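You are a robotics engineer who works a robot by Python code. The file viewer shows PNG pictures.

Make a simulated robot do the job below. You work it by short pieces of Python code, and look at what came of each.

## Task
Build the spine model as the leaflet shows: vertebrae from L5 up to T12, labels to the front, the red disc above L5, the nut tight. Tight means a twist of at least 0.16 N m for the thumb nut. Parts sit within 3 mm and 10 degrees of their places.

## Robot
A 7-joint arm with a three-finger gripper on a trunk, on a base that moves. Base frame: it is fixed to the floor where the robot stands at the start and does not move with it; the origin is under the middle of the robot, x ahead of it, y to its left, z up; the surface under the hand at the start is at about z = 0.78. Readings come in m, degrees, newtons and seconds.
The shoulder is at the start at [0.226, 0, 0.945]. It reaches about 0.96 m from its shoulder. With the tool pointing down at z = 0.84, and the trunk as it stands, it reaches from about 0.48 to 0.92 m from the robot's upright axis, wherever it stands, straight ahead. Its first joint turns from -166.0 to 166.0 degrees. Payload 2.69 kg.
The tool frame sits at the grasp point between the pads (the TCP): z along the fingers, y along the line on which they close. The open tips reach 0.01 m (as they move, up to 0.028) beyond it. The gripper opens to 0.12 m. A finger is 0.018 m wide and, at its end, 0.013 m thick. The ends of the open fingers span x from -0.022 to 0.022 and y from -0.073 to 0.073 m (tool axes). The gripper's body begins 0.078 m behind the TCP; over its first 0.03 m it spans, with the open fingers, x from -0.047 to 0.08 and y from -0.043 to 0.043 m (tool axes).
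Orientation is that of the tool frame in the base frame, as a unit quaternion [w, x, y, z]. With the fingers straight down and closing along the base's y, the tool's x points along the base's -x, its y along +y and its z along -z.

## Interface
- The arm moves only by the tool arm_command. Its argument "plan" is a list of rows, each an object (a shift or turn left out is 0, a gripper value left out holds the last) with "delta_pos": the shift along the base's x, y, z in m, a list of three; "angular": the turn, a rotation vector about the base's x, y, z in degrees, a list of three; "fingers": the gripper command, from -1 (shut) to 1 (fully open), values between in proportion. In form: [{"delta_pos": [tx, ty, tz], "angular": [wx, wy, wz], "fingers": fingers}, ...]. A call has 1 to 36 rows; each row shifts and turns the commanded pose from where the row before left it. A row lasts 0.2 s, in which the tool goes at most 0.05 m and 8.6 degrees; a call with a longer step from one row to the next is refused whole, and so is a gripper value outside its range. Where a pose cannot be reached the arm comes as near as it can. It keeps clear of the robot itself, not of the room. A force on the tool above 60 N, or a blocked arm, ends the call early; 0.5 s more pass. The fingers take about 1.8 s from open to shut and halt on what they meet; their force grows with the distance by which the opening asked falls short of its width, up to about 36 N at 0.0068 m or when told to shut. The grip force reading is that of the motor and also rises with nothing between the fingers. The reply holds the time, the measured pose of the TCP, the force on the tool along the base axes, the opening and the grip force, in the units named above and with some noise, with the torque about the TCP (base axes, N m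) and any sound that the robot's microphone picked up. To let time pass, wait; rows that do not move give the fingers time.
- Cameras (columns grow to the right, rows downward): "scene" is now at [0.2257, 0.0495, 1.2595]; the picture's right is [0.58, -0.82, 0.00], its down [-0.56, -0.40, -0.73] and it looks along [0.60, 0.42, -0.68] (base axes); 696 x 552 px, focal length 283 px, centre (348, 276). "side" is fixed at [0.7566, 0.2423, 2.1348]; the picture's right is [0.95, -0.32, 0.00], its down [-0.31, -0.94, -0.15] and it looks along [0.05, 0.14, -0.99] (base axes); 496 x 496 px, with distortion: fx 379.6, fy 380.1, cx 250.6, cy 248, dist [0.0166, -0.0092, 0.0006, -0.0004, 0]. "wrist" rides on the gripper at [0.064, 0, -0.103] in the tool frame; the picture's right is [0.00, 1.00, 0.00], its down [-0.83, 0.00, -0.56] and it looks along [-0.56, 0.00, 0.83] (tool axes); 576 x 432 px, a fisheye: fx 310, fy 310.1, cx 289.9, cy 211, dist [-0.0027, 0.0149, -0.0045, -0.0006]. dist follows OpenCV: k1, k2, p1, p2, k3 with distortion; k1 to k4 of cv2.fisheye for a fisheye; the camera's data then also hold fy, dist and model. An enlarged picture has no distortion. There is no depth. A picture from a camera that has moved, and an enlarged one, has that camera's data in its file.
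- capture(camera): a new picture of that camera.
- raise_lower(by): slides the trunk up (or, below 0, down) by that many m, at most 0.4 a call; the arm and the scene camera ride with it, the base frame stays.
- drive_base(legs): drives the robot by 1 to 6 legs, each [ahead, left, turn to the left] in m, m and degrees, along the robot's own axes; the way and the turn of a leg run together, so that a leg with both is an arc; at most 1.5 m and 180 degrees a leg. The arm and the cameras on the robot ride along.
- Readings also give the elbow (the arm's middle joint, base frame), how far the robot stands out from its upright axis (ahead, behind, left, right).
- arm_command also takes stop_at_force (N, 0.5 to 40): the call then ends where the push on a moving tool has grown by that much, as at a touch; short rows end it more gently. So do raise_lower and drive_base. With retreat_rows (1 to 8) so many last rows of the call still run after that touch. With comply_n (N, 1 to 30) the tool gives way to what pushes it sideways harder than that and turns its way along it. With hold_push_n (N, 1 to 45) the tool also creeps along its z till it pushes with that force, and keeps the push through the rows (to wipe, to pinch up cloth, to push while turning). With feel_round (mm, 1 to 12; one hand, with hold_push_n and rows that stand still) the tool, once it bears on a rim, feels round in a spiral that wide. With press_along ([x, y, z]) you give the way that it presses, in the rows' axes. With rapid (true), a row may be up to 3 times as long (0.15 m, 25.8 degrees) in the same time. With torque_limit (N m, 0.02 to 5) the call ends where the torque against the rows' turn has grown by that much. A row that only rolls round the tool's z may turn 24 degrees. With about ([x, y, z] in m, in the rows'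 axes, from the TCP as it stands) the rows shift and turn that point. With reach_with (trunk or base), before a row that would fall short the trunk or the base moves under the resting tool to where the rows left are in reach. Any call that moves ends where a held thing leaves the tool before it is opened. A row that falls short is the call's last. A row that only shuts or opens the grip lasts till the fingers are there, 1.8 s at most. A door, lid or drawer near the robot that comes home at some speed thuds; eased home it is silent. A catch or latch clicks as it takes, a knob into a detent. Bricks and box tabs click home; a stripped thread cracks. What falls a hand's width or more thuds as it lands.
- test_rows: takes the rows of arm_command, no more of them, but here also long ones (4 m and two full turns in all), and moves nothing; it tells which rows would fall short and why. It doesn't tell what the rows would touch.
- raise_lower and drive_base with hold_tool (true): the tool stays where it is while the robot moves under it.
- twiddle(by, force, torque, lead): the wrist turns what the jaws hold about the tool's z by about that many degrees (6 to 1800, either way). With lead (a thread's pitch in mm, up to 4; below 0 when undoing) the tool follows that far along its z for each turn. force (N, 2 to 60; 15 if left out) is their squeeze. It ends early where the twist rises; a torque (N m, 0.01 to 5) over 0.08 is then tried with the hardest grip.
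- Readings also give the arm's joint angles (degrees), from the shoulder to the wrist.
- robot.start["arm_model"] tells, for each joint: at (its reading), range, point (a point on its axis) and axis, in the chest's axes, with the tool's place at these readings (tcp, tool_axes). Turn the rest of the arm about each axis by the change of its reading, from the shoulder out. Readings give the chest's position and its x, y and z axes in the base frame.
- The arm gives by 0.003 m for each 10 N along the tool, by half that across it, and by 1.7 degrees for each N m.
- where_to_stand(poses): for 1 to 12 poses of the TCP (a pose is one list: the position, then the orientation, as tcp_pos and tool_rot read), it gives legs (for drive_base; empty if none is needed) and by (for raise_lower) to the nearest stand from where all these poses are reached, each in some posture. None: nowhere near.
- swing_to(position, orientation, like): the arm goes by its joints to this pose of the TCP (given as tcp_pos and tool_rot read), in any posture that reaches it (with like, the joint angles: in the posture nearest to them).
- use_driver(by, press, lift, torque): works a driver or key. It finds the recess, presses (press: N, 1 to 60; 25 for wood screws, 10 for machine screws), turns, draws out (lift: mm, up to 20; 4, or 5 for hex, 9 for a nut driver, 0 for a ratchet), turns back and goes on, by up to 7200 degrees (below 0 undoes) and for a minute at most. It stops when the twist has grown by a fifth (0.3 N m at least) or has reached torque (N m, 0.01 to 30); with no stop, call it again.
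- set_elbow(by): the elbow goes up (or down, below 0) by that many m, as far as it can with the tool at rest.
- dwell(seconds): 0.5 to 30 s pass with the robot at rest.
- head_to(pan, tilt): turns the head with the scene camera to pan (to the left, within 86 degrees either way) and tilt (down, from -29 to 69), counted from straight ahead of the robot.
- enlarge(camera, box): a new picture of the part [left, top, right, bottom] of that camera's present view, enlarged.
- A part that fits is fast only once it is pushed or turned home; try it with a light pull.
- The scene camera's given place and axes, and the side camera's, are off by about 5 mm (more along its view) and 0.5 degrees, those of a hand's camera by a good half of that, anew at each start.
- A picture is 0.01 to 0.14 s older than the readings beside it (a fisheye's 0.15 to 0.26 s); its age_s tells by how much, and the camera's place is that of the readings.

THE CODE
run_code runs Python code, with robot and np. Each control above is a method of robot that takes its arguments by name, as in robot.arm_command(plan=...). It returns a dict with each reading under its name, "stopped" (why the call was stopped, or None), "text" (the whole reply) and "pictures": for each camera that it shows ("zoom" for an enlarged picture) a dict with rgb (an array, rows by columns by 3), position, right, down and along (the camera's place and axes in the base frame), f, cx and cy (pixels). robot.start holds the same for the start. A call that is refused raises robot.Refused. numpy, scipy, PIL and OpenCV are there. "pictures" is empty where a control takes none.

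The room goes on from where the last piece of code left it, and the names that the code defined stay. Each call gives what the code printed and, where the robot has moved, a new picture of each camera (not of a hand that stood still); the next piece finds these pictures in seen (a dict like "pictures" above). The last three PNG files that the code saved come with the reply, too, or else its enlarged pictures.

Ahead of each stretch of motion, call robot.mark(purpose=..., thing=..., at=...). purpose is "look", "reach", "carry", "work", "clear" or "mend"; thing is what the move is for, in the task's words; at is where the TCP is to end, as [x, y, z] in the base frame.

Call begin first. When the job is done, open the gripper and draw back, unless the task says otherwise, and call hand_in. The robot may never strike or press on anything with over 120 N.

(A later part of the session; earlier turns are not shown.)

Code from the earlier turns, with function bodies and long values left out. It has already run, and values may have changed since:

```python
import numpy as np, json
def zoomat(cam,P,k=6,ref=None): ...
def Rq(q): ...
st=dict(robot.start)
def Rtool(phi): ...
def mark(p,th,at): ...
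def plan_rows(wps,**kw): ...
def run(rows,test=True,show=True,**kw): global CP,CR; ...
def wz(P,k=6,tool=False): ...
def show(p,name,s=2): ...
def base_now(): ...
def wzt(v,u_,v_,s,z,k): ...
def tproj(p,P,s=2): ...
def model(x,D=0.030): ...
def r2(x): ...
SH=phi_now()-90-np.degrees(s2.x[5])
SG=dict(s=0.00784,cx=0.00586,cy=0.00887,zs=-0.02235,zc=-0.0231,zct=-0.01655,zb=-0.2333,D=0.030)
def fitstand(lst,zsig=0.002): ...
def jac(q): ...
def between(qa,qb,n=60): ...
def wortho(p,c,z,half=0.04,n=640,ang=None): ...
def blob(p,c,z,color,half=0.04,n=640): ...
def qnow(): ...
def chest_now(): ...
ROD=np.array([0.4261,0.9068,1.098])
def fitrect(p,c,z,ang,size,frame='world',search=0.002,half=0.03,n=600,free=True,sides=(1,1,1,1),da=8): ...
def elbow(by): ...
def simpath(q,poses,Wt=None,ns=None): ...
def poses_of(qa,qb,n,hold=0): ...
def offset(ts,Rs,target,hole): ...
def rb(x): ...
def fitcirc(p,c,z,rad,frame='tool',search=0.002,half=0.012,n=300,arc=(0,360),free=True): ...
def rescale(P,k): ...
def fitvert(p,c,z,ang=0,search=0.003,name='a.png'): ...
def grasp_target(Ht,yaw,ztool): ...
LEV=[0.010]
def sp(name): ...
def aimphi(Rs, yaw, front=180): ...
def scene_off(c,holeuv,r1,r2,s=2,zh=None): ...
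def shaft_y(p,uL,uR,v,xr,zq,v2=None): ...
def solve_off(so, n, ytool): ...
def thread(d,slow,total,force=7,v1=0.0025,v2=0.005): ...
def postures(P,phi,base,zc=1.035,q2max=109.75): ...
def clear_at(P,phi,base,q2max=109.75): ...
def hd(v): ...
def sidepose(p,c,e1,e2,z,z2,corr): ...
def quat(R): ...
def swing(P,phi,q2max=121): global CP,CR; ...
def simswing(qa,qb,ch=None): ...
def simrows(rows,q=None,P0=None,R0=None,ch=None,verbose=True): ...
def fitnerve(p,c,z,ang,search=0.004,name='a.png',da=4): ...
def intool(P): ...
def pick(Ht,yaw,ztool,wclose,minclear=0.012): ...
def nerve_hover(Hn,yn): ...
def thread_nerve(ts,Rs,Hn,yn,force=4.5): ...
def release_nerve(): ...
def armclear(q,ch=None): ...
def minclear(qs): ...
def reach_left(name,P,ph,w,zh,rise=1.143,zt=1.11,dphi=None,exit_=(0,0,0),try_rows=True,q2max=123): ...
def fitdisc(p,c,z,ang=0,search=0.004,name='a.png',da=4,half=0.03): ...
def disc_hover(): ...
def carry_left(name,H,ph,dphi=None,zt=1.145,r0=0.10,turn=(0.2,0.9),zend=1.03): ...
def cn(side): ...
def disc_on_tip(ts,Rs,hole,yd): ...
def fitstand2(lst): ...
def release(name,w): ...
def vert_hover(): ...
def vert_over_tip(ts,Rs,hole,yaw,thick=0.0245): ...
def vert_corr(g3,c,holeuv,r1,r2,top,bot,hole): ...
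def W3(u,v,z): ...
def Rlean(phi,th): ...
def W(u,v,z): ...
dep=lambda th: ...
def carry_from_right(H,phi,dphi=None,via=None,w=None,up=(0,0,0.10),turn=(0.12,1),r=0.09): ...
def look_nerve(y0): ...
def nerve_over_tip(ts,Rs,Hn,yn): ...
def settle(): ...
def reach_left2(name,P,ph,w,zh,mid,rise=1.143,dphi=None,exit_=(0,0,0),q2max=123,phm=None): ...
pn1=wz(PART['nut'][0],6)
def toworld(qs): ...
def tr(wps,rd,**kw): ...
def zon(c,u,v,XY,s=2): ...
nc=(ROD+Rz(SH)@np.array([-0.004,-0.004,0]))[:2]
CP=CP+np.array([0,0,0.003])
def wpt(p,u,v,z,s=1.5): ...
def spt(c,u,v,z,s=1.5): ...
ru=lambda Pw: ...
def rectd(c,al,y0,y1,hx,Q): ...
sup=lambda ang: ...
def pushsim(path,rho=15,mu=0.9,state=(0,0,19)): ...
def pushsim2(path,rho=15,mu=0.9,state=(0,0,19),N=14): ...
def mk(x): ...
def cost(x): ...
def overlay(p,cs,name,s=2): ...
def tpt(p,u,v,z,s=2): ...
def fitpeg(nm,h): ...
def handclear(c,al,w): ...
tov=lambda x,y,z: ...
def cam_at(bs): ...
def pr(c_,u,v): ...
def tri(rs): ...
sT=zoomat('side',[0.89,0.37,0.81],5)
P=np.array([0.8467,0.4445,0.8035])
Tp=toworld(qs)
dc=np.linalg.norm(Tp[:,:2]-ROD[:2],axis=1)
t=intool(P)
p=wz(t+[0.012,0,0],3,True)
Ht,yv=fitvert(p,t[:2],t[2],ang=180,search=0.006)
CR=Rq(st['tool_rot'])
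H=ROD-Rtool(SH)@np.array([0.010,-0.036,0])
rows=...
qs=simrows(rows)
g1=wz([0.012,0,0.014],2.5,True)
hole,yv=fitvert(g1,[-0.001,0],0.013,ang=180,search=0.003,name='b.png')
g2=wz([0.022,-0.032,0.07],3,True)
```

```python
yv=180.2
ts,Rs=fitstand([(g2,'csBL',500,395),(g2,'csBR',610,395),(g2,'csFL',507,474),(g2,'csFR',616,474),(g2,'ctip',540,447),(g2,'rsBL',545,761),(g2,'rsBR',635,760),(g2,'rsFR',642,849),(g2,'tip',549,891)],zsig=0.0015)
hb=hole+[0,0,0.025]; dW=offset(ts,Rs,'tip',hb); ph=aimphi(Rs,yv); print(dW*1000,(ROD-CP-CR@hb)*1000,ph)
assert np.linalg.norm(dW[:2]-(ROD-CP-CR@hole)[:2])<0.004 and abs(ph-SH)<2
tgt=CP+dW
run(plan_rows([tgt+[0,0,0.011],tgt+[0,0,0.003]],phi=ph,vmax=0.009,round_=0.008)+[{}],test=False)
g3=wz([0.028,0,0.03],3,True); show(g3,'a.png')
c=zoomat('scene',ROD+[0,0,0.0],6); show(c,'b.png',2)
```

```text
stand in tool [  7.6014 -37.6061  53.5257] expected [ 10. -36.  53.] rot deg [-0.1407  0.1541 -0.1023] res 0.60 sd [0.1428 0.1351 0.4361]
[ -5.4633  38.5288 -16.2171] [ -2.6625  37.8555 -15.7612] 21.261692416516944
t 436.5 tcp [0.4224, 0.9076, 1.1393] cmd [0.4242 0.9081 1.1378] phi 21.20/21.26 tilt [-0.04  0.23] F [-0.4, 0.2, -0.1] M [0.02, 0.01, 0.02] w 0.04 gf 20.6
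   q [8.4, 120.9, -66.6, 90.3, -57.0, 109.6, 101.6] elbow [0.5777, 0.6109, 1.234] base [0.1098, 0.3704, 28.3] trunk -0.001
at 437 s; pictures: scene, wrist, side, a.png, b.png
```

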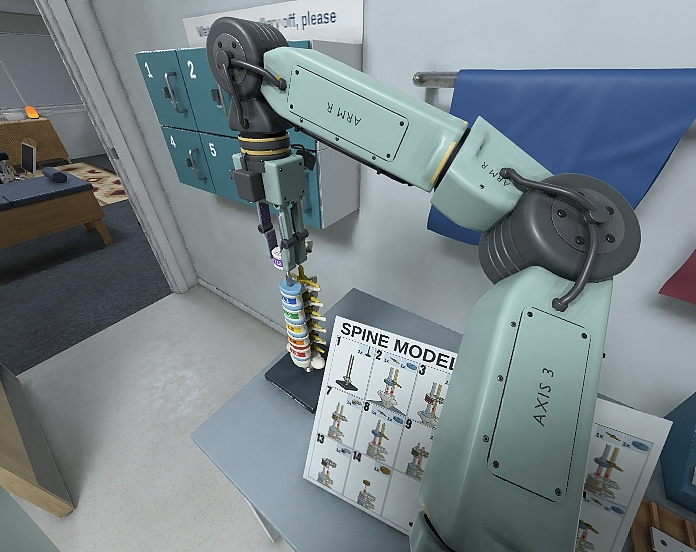

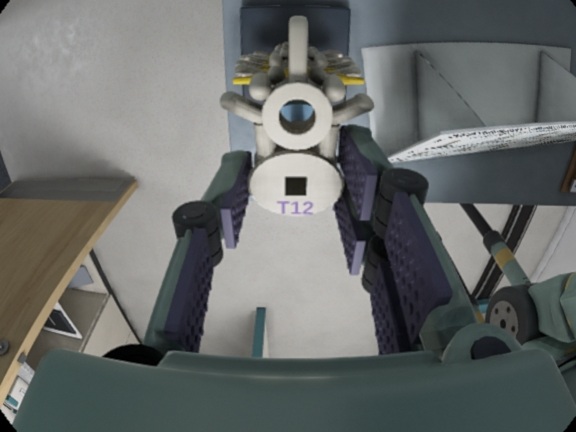

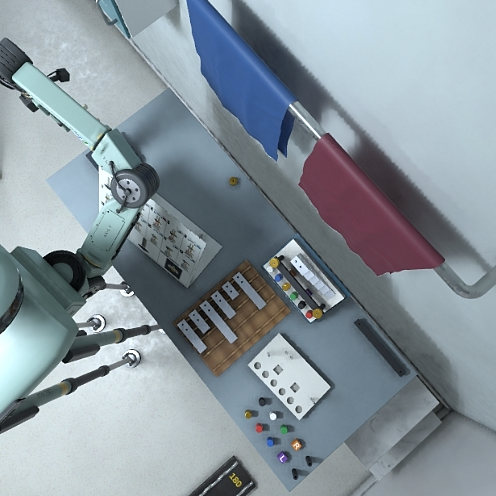

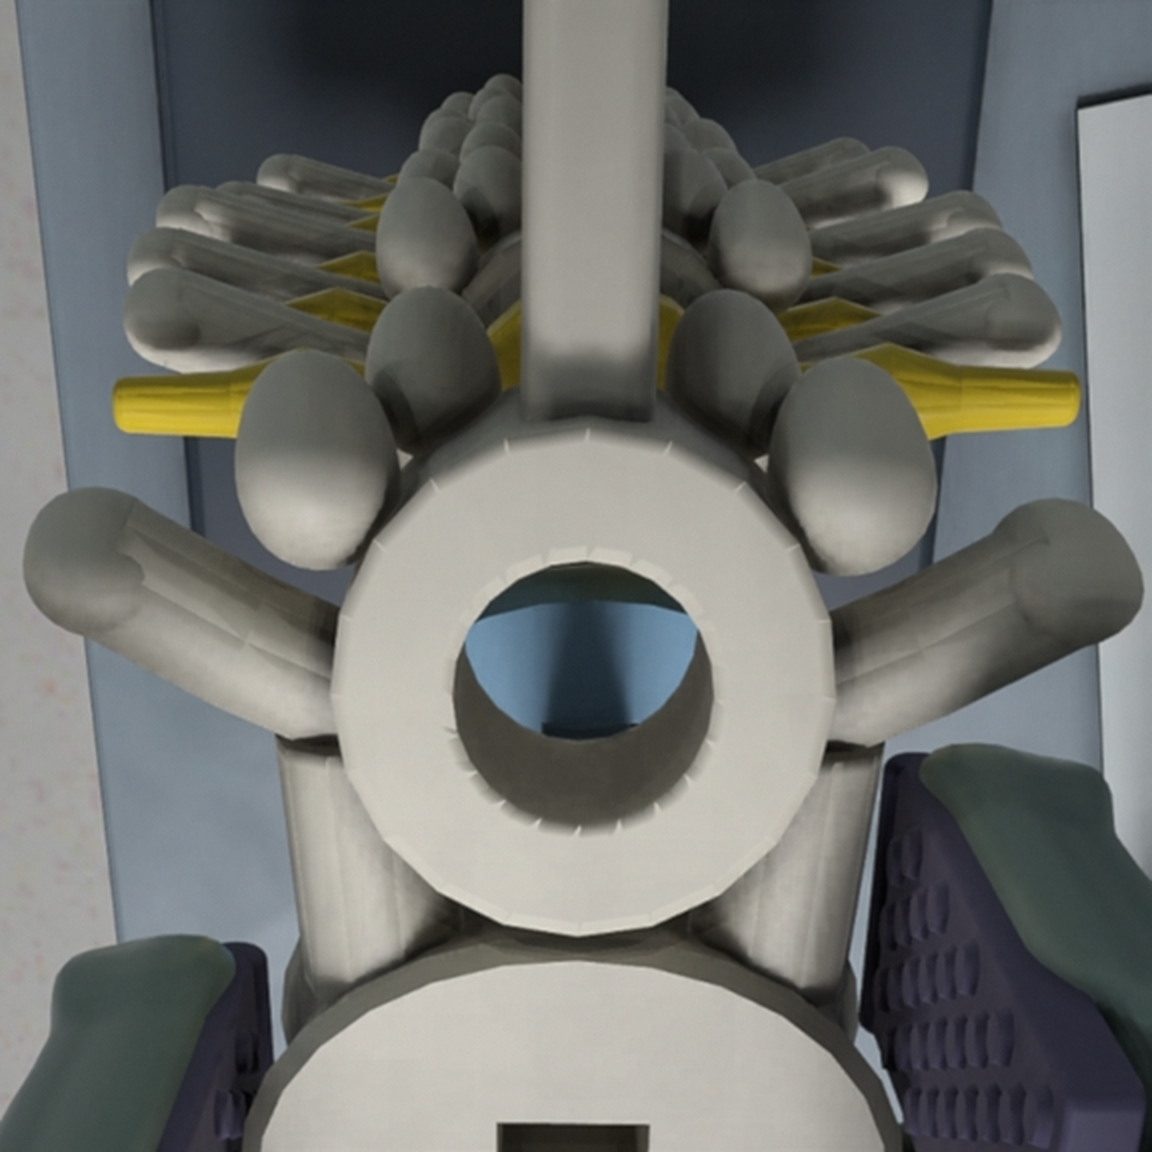

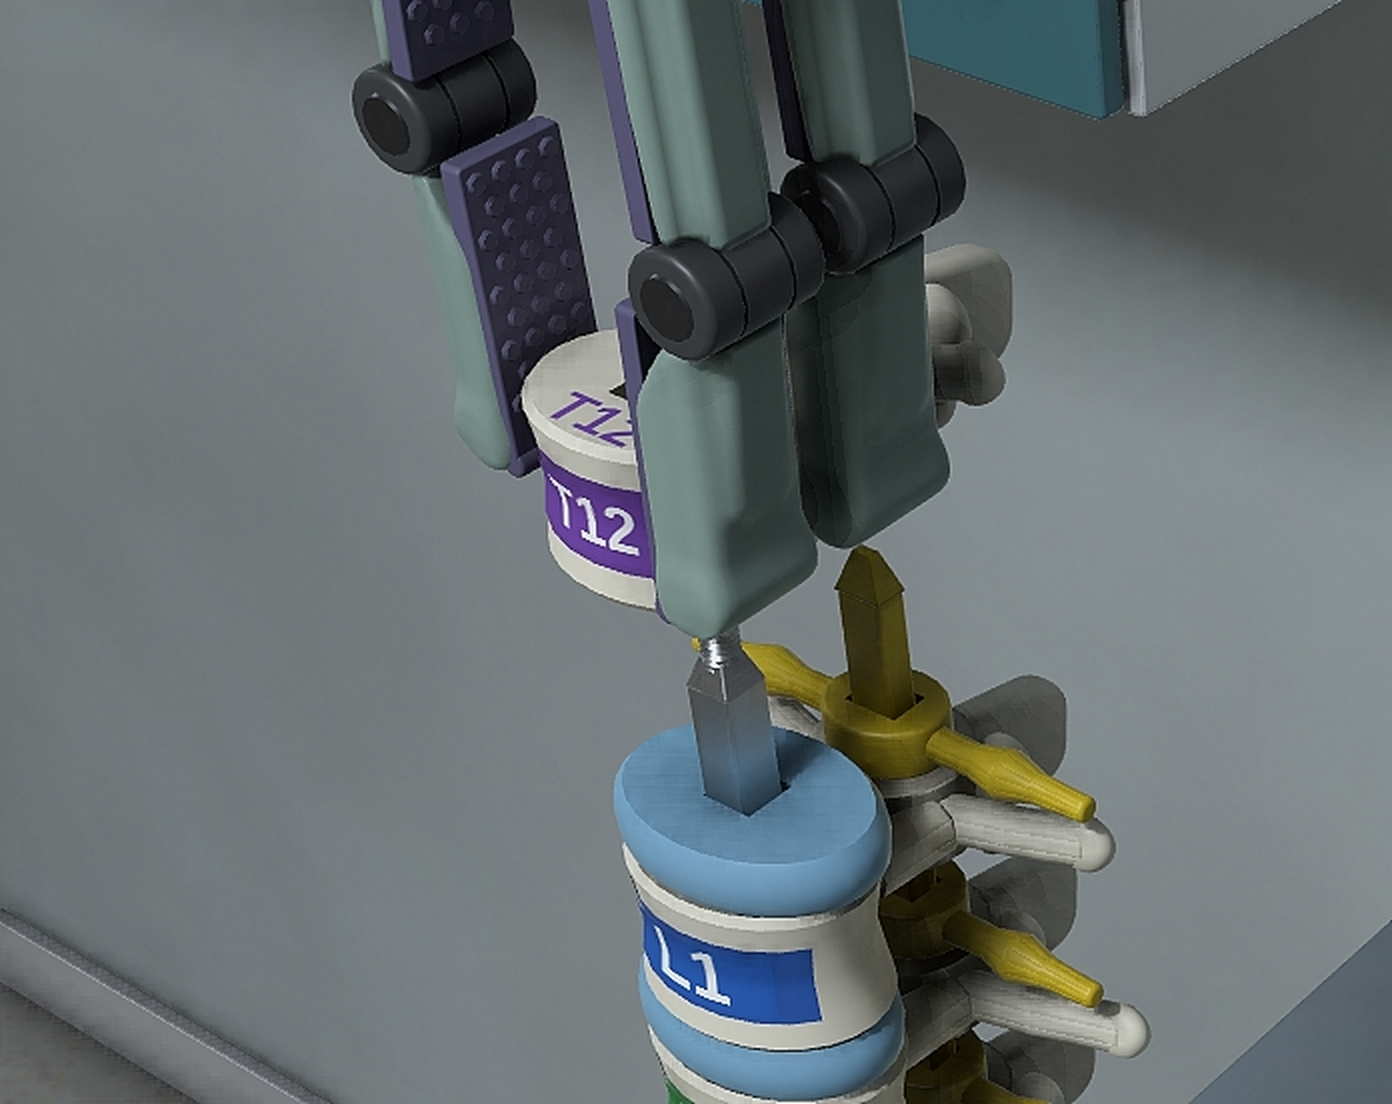

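```python
so,n=scene_off(c,(657.8,387.5),(727,681),(776,972.5)); print('scene',so*1000,n)
zd=zon(c,748,815,nc); zs=zon(c,724,701,nc); zh=zon(c,657.8,387.5,ROD[:2]); print(zd,zs,zh)
zdisc=hole[2]+(zh-zd)
a_=tpt(g3,542,724,zdisc); b_=tpt(g3,637,724,zdisc); print('disc hole back edge',a_*1000,b_*1000)
l_=tpt(g3,113,405,zdisc+0.0045); r_=tpt(g3,1080,397,zdisc+0.0045); print('nerve tips',l_*1000,r_*1000,(l_+r_)*500)
# the same things in the picture before, against the stand's fit
z2=ts[2]+(1.098-1.0545); print('before: nerve L',(tpt(g2,167,394,z2+0.0045)-ts)*1000,'hole FR',(tpt(g2,683,783,z2)-ts)*1000)
print(solve_off(so,n,(l_+r_)[1]/2-hole[1])*1000, hole*1000)
```

```text
scene 2.597856124025798 [-0.9482  0.3173 -0.0129]
1.055087707398507 1.0759618945909932 1.1250680944151652
disc hole back edge [ 6.6136 -1.4949 82.2191] [ 6.6583  6.8499 82.2191]
nerve tips [ 31.5847 -37.3104  86.7191] [32.5912 42.8566 86.7191] [32.0879  2.7731 86.7191]
before: nerve L [ 30.3608 -40.9069  48.    ] hole FR [-4.223   5.0366 43.5   ]
[ 2.1302 -1.8213  0.    ] [-1.0547  0.3032 12.2388]
at 437 s; pictures: none, as the robot has not moved
```

```python
run([{'delta_pos':[0.00125,-0.0008,-0.0005]},{'delta_pos':[0.00125,-0.0008,-0.0005]},{}],test=False)
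g3=wz([0.028,0,0.03],3,True); show(g3,'a.png')
c=zoomat('scene',ROD+[0,0,0.0],6); show(c,'b.png',2)
```

```text
t 437.3 tcp [0.4277, 0.9059, 1.1378] cmd [0.4267 0.9065 1.1368] phi 21.20/21.26 tilt [-0.04  0.23] F [0.7, 0.0, -0.1] M [-0.01, 0.02, 0.05] w 0.04 gf 21.0
   q [8.9, 120.7, -66.5, 90.5, -57.1, 109.6, 101.3] elbow [0.5792, 0.6107, 1.2324] base [0.1098, 0.3704, 28.3] trunk -0.001
at 437 s; pictures: scene, wrist, side, a.png, b.png
```

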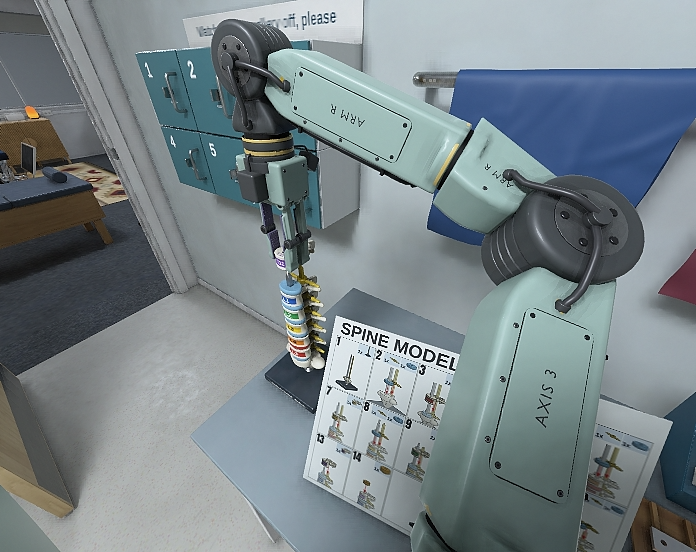

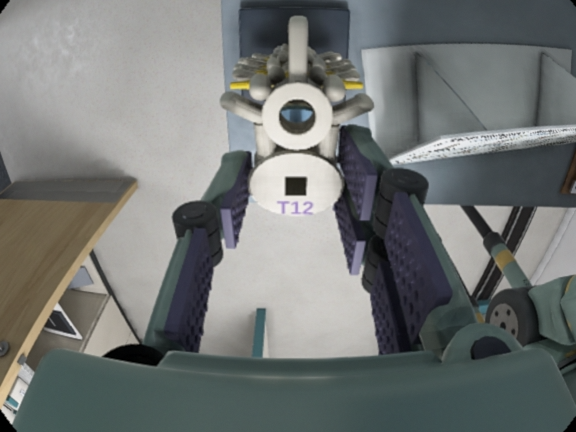

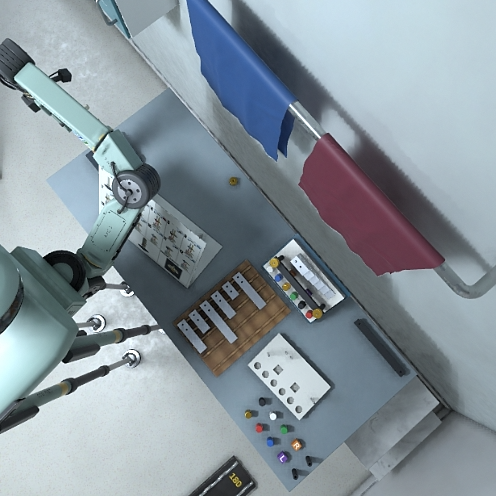

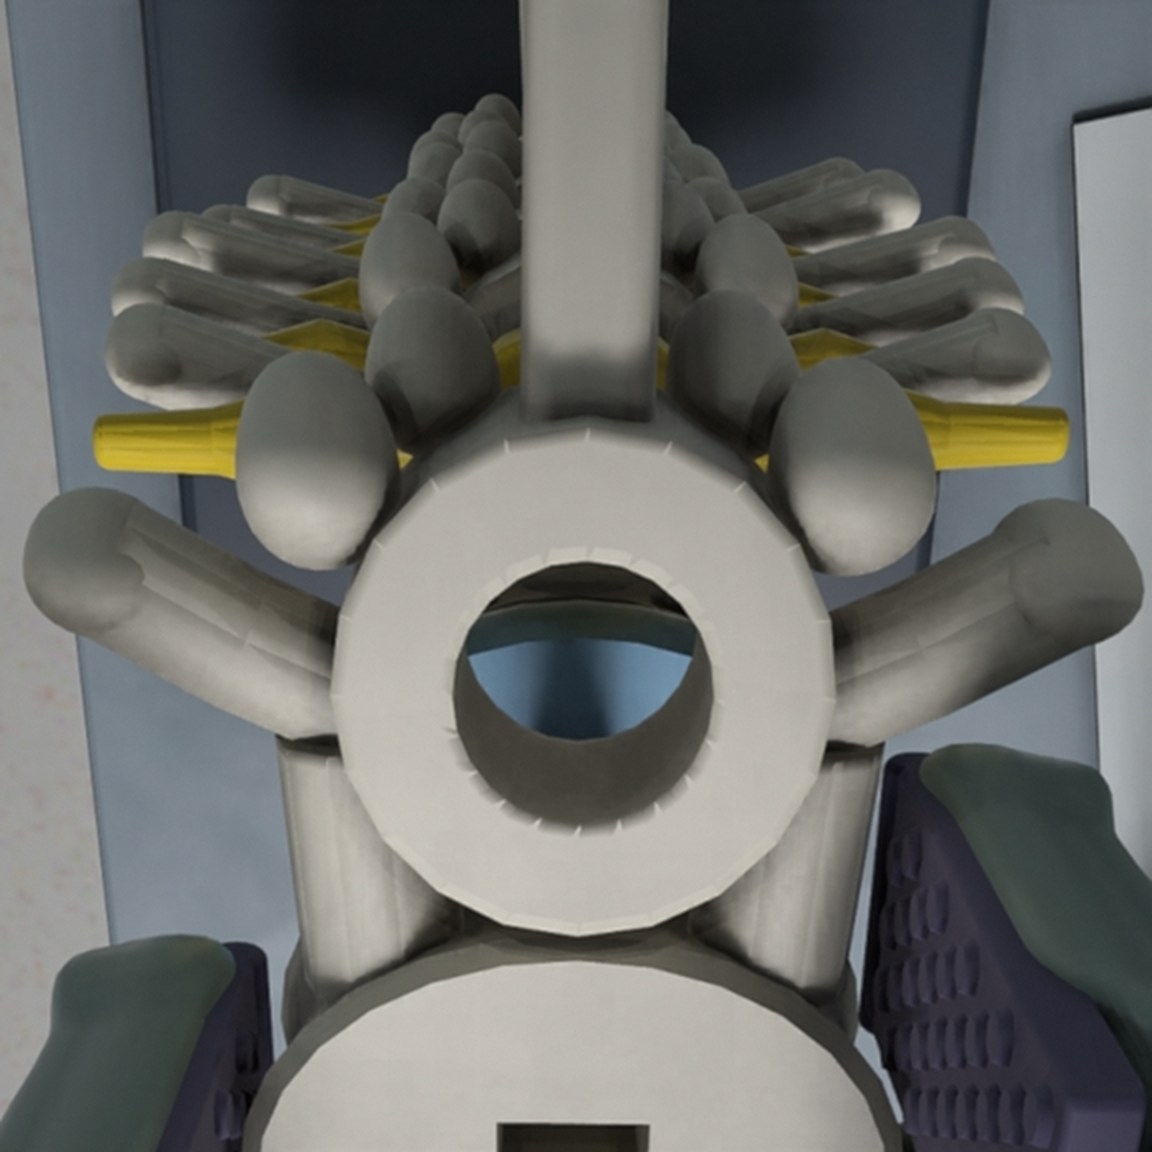

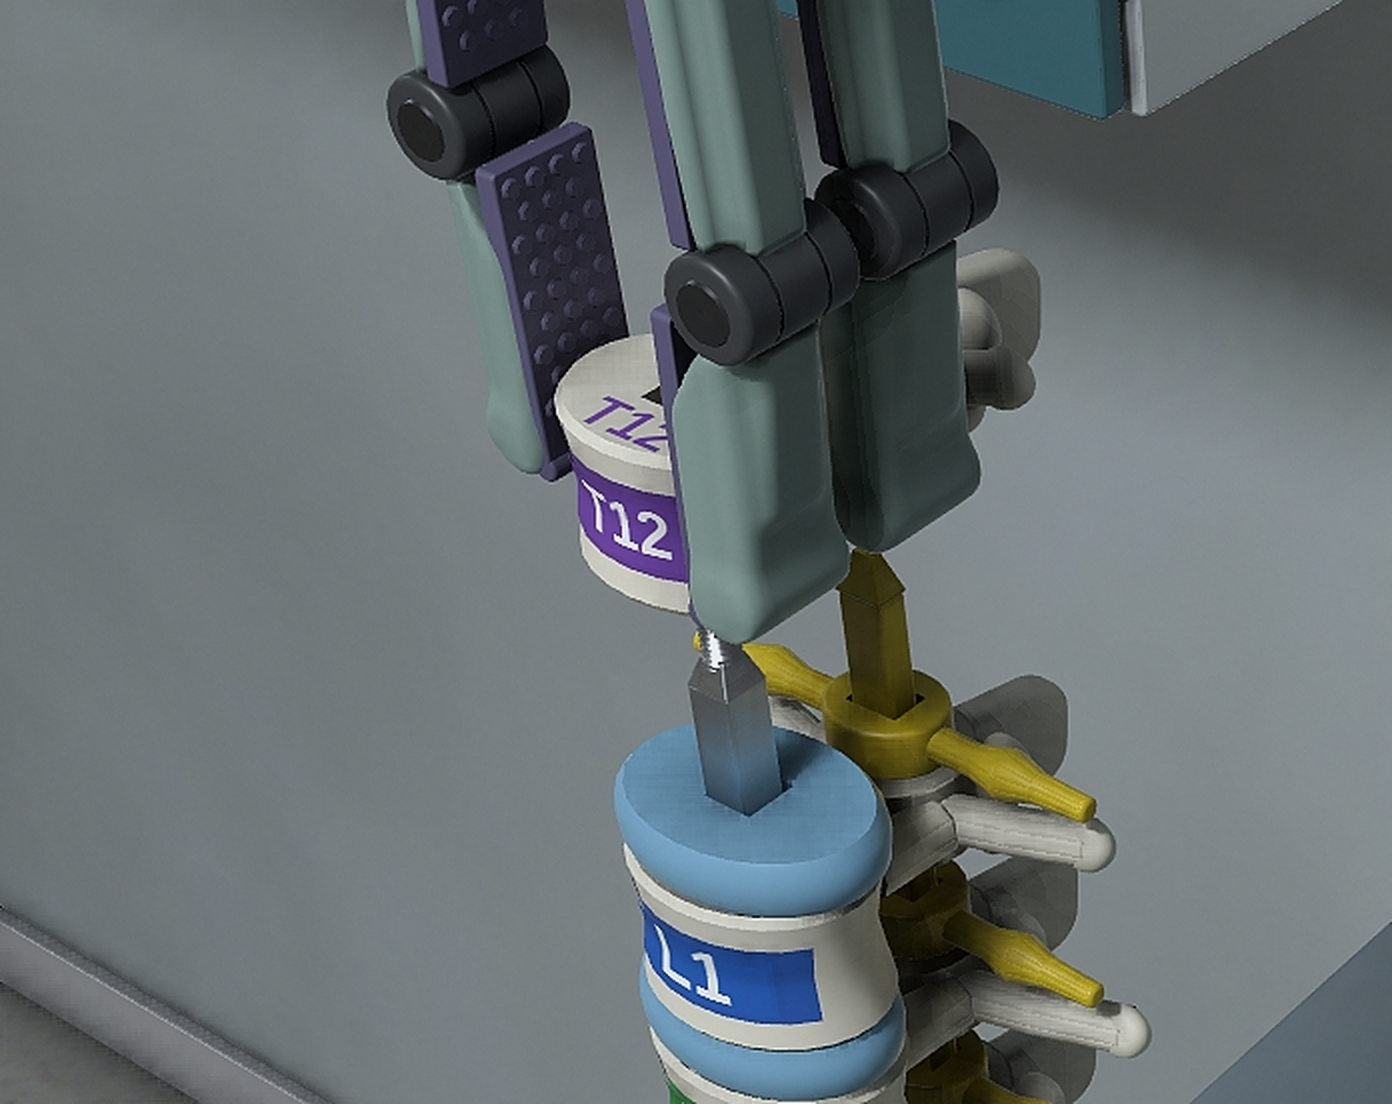

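```python
so,n=scene_off(c,(690.8,391.5),(727,681),(776,972.5)); zh=zon(c,690.8,391.5,ROD[:2]); zdisc=hole[2]+(zh-zd)
l_=tpt(g3,93,443,zdisc+0.0045); r_=tpt(g3,1070,435,zdisc+0.0045); rod_t=np.array([l_[0]-0.03036,(l_[1]+r_[1])/2+0.0002])
print('scene',so*1000,'rod in tool',rod_t*1000,'hole',hole*1000)
d1=solve_off(so,n,rod_t[1]-hole[1]); d2=CR@np.r_[rod_t-hole[:2],0]; print(d1*1000,d2*1000)
d=(d1+d2)/2*0.5
tot=(zh-0.025)-zd-0.002; print(d*1000,tot)
r=thread(d[:2],0.03,tot,force=7)
g4=wz([0.015,0,0.014],2.5,True); show(g4,'a.png',1.5)
c=zoomat('scene',ROD+[0,0,-0.03],6); show(c,'b.png',2)
```

```text
scene -1.6356217038093908 rod in tool [-1.5053  1.7553] hole [-1.0547  0.3032 12.2388]
[-2.5811 -2.5624  0.    ] [ 0.1066 -1.5166 -0.    ]
[-0.6186 -1.0198 -0.    ] 0.041755508211072545
 sim n=16 leaf {'up': 0.085, 'el': 0.095, 'fo': 0.148, 'hand': 0.118, 'cam': 0.19, 'fin': 0.06} rods {'el': 0.283, 'fo': 0.184, 'cam': 0.098} q [ 10. 116. -67.  97. -60. 107. 104.] miss 0.0000
t 440.9 tcp [0.4252, 0.9042, 1.0943] cmd [0.4261 0.9055 1.095 ] phi 21.20/21.26 tilt [-0.06  0.34] F [0.3, 1.6, 2.2] M [0.06, 0.03, 0.03] w 0.04 gf 20.4
   q [10.5, 117.8, -68.6, 96.5, -58.9, 105.3, 103.1] elbow [0.595, 0.6038, 1.2157] base [0.1097, 0.3705, 28.3] trunk -0.001
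at 441 s; pictures: scene, wrist, side, a.png, b.png
```

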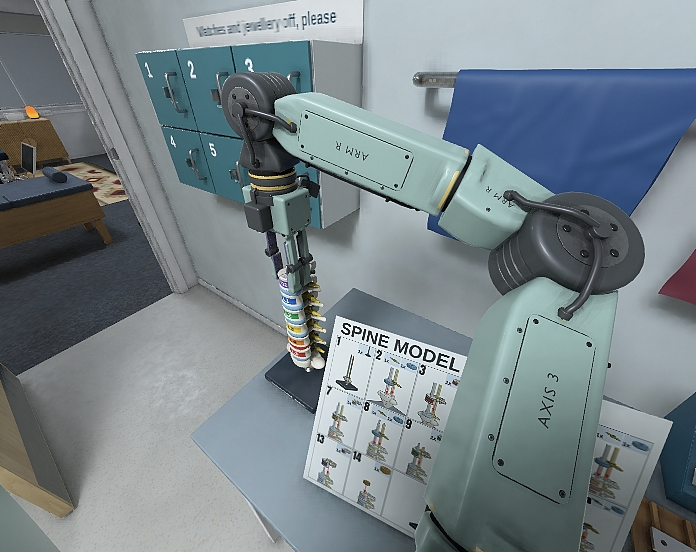

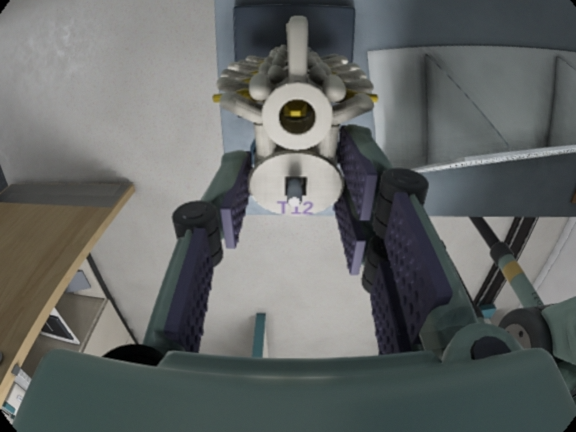

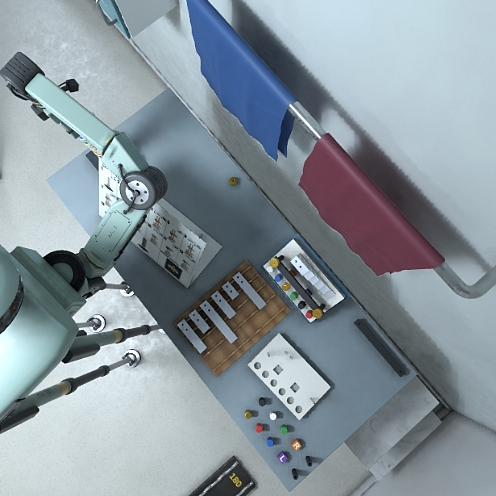

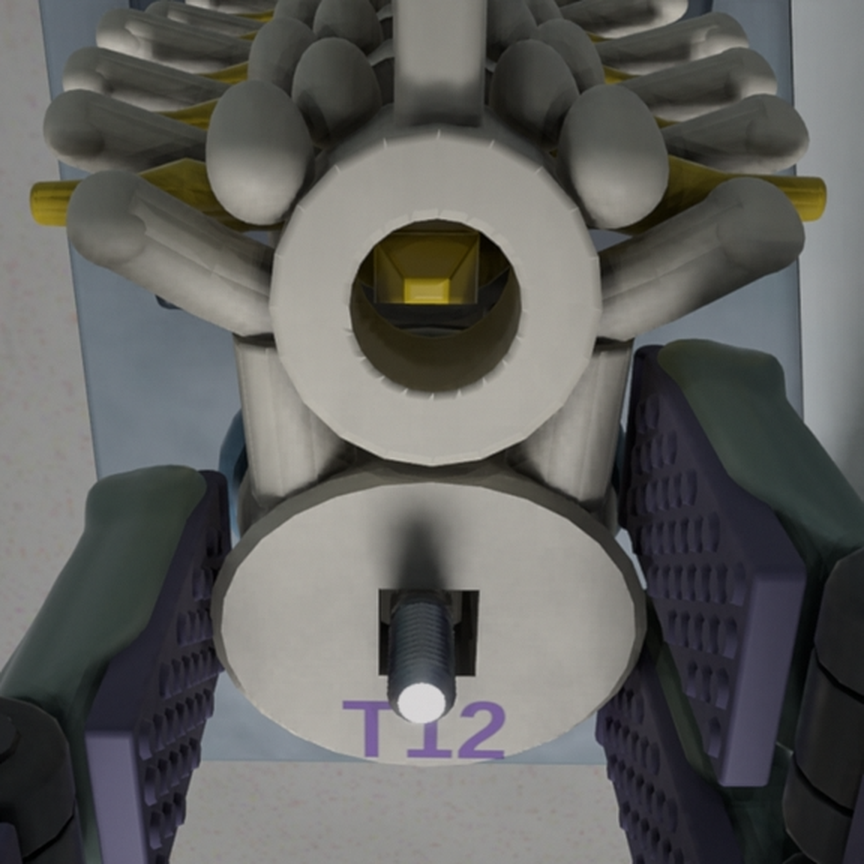

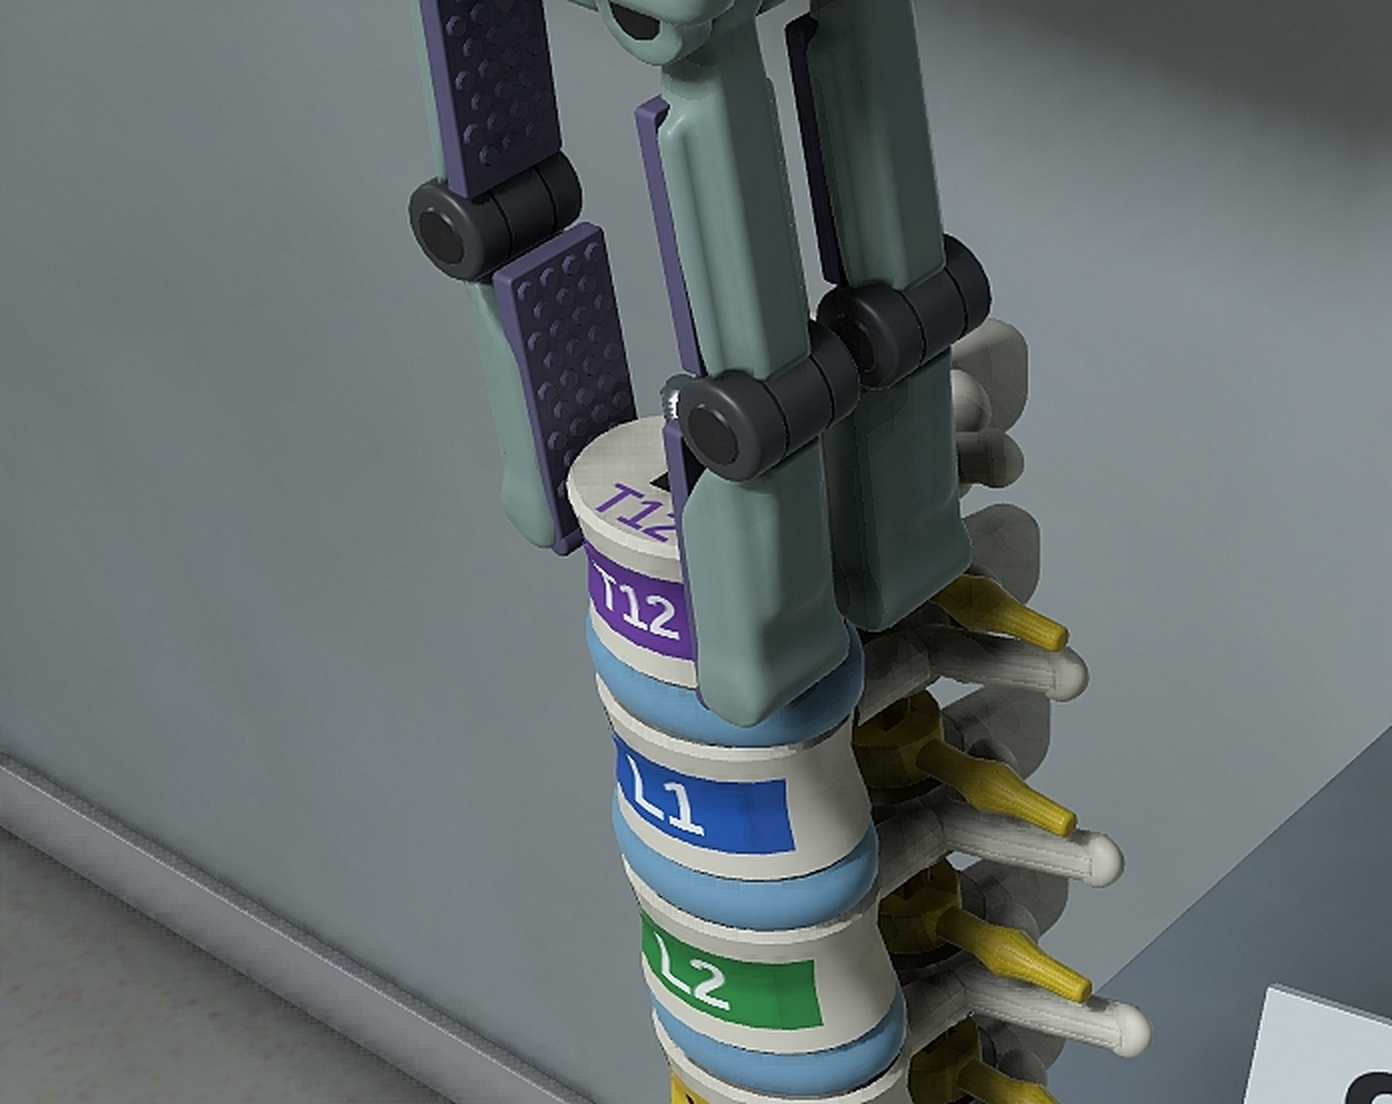

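```python
r=release('vertebra T12',0.049)
g4=wz([0.015,0,0.014],2.5,True); show(g4,'a.png',1.5)
V=[(411,264),(513,263),(601,297),(655,355),(661,420),(622,474),(543,506),(448,505),(361,473),(308,420),(295,358),(331,297)]
for z in (0.792,0.795):
    Q=np.array([wpt(pn1,*uv,z) for uv in V]); cN=Q.mean(0); an=np.degrees(np.arctan2(*(Q-cN)[:,[1,0]].T))
    m=np.degrees(np.angle(np.exp(1j*np.radians(an*12)).mean()))/12
    print(z,cN,'R',np.linalg.norm(Q-cN,axis=1).mean()*1000,'vertex heading mod 30',m)
    Bq=np.array([wpt(pn1,*uv,0.780) for uv in ((427,171),(526,170),(611,205),(665,262))]); print((Bq-Q[:4])[:,:2]*1000)
```

```text
t 441.8 tcp [0.4251, 0.9059, 1.0939] cmd [0.4261 0.9055 1.095 ] phi 21.20/21.26 tilt [-0.06  0.34] F [0.4, -0.2, -0.6] M [-0.02, 0.0, -0.02] w 0.0486 gf 0.0
   q [10.5, 117.8, -68.6, 96.7, -58.9, 105.2, 103.1] elbow [0.5931, 0.603, 1.216] base [0.1098, 0.3704, 28.3] trunk -0.001
    {'mean force': [-0.02, 0.29, 0.76]}
0.792 [0.8345 0.6931 0.792 ] R 15.030927445367375 vertex heading mod 30 -1.4649145608379444
[[ 1.9629 -0.1464]
 [ 1.939  -0.0477]
 [ 2.1172  0.0437]
 [ 2.0867  0.2392]]
0.795 [0.831 0.693 0.795] R 14.778590925742996 vertex heading mod 30 -1.4649145608380112
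[[ 5.2417 -0.1424]
 [ 5.1852  0.0879]
 [ 5.4007  0.3034]
 [ 5.4649  0.5888]]
at 442 s; pictures: scene, wrist, side, a.png
```

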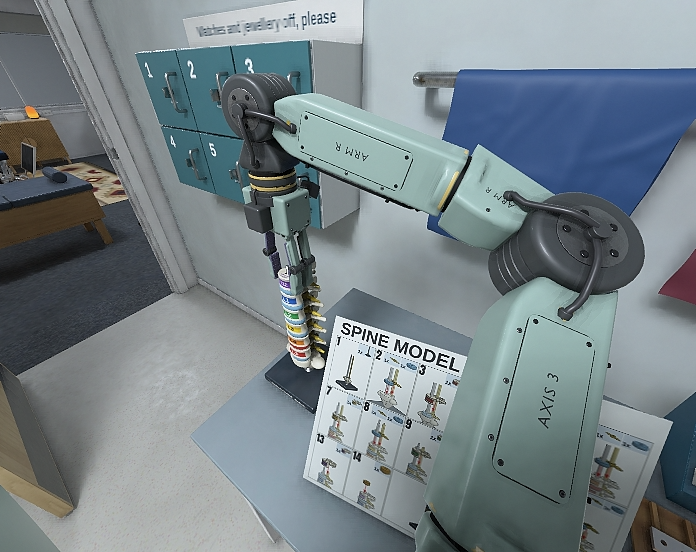

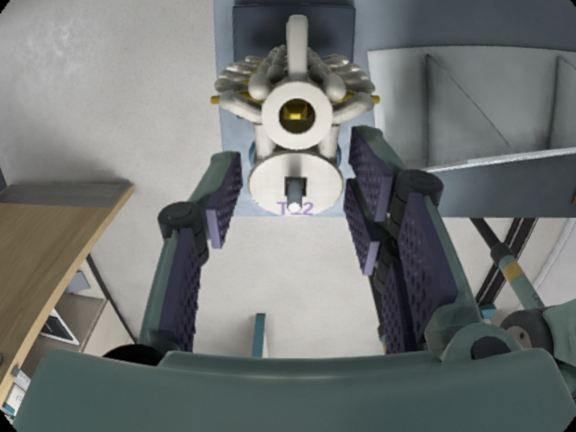

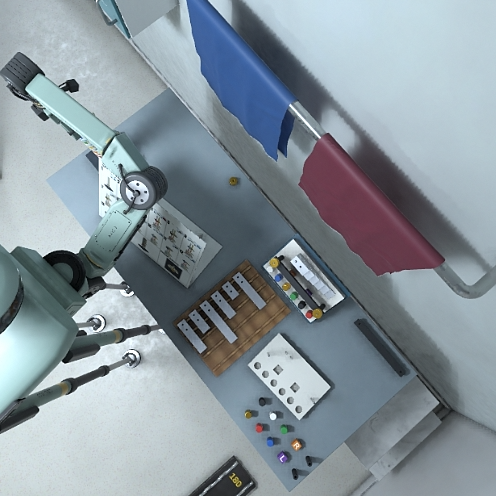

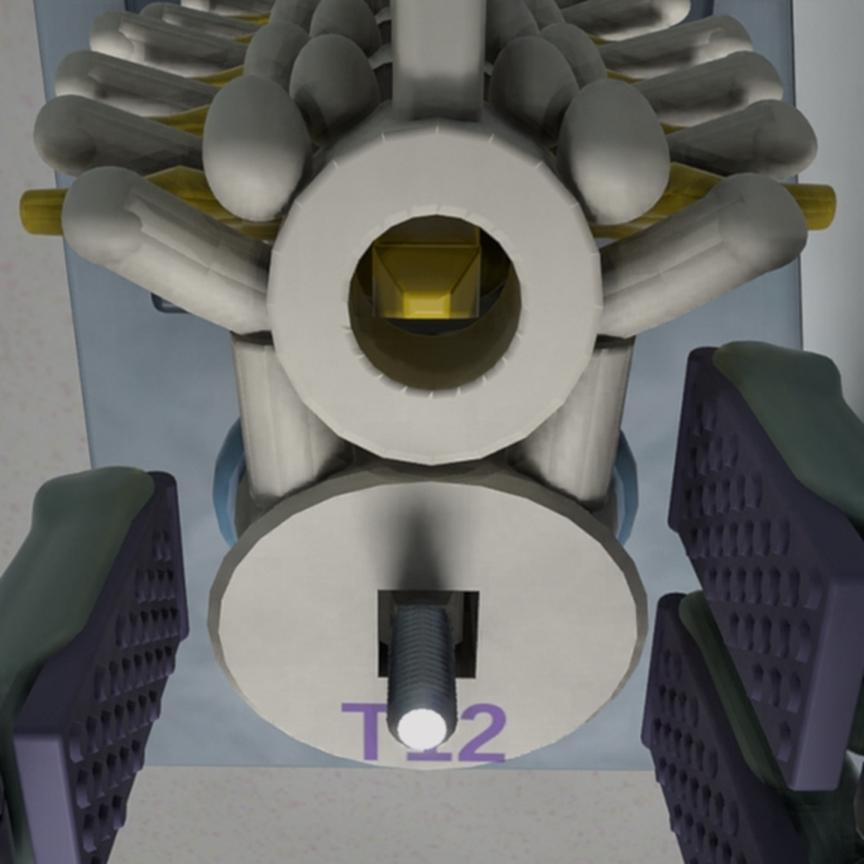

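```python
LEV[0]=1.081-(ROD[2]+SG['zb'])
P=np.array([0.835,0.6922,0.791])
mark('reach','thumb nut',[P[0],P[1],0.81])
rows=plan_rows([[CP[0],CP[1],1.143],[0.77,0.735,1.10]],phi=133.5,turn=(0.2,1),w=0.044,wwin=(0.5,1),round_=0.012,wmax=8.4)
qs=simrows(rows); assert minclear(qs)>0.02
Tp=toworld(qs); dc=np.linalg.norm(Tp[:,:2]-ROD[:2],axis=1); assert Tp[(dc>0.008)&(dc<0.06),2].min()>1.133
run(rows); swing([P[0],P[1],0.856],133.5,123); settle()
print(armclear(qnow())[0])
t=intool(P); print(t)
pN=wz(t,5,True); show(pN,'a.png')
c=zoomat('scene',[ROD[0]+0.01,ROD[1],1.04],6); show(c,'b.png',2)
c14=robot.enlarge(camera='scene',box=[335,455,451,547])['pictures']['zoom']; show(c14,'c.png',1.5)
```

```text
sim n=20 leaf {'up': 0.082, 'el': 0.079, 'fo': 0.108, 'hand': 0.118, 'cam': 0.191, 'fin': 0.051} rods {'el': 0.285, 'fo': 0.185, 'cam': 0.098} q [ 41. 112. -70.  77. -72. 114. -62.] miss 0.0000
t 446.3 tcp [0.7693, 0.7342, 1.101] cmd [0.77  0.735 1.1  ] phi 133.44/133.50 tilt [-0.39 -0.33] F [0.6, -0.2, 0.0] M [0.0, -0.01, 0.0] w 0.044 gf 0.0
   q [41.8, 113.5, -71.7, 76.3, -69.6, 112.3, -62.6] elbow [0.6333, 0.4356, 1.1919] base [0.1098, 0.3704, 28.3] trunk -0.001
 swing: leaf 0.102 rods 0.285 max a 1.031 [  43.  122. -120.   86.  -52.   67.  -78.]
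t 448.6 tcp [0.8339, 0.6931, 0.8583] cmd [0.835  0.6922 0.856 ] phi 133.48/133.50 tilt [0.09 0.21] F [0.5, 0.3, -0.2] M [0.02, 0.01, 0.03] w 0.044 gf 0.0
   q [47.0, 114.2, -108.8, 86.4, -63.7, 74.3, -73.3] elbow [0.6311, 0.4038, 1.1738] base [0.1098, 0.3704, 28.3] trunk -0.001
{'up': np.float64(0.1274644548818511), 'el': np.float64(0.08156167610173069), 'fo': np.float64(0.0844291737228809), 'hand': np.float64(0.19524451556565225), 'cam': np.float64(0.22296116704685004), 'fin': np.float64(0.2206446194116597)}
[0.    0.    0.065]
at 449 s; pictures: scene, wrist, side, a.png, b.png, c.png
```

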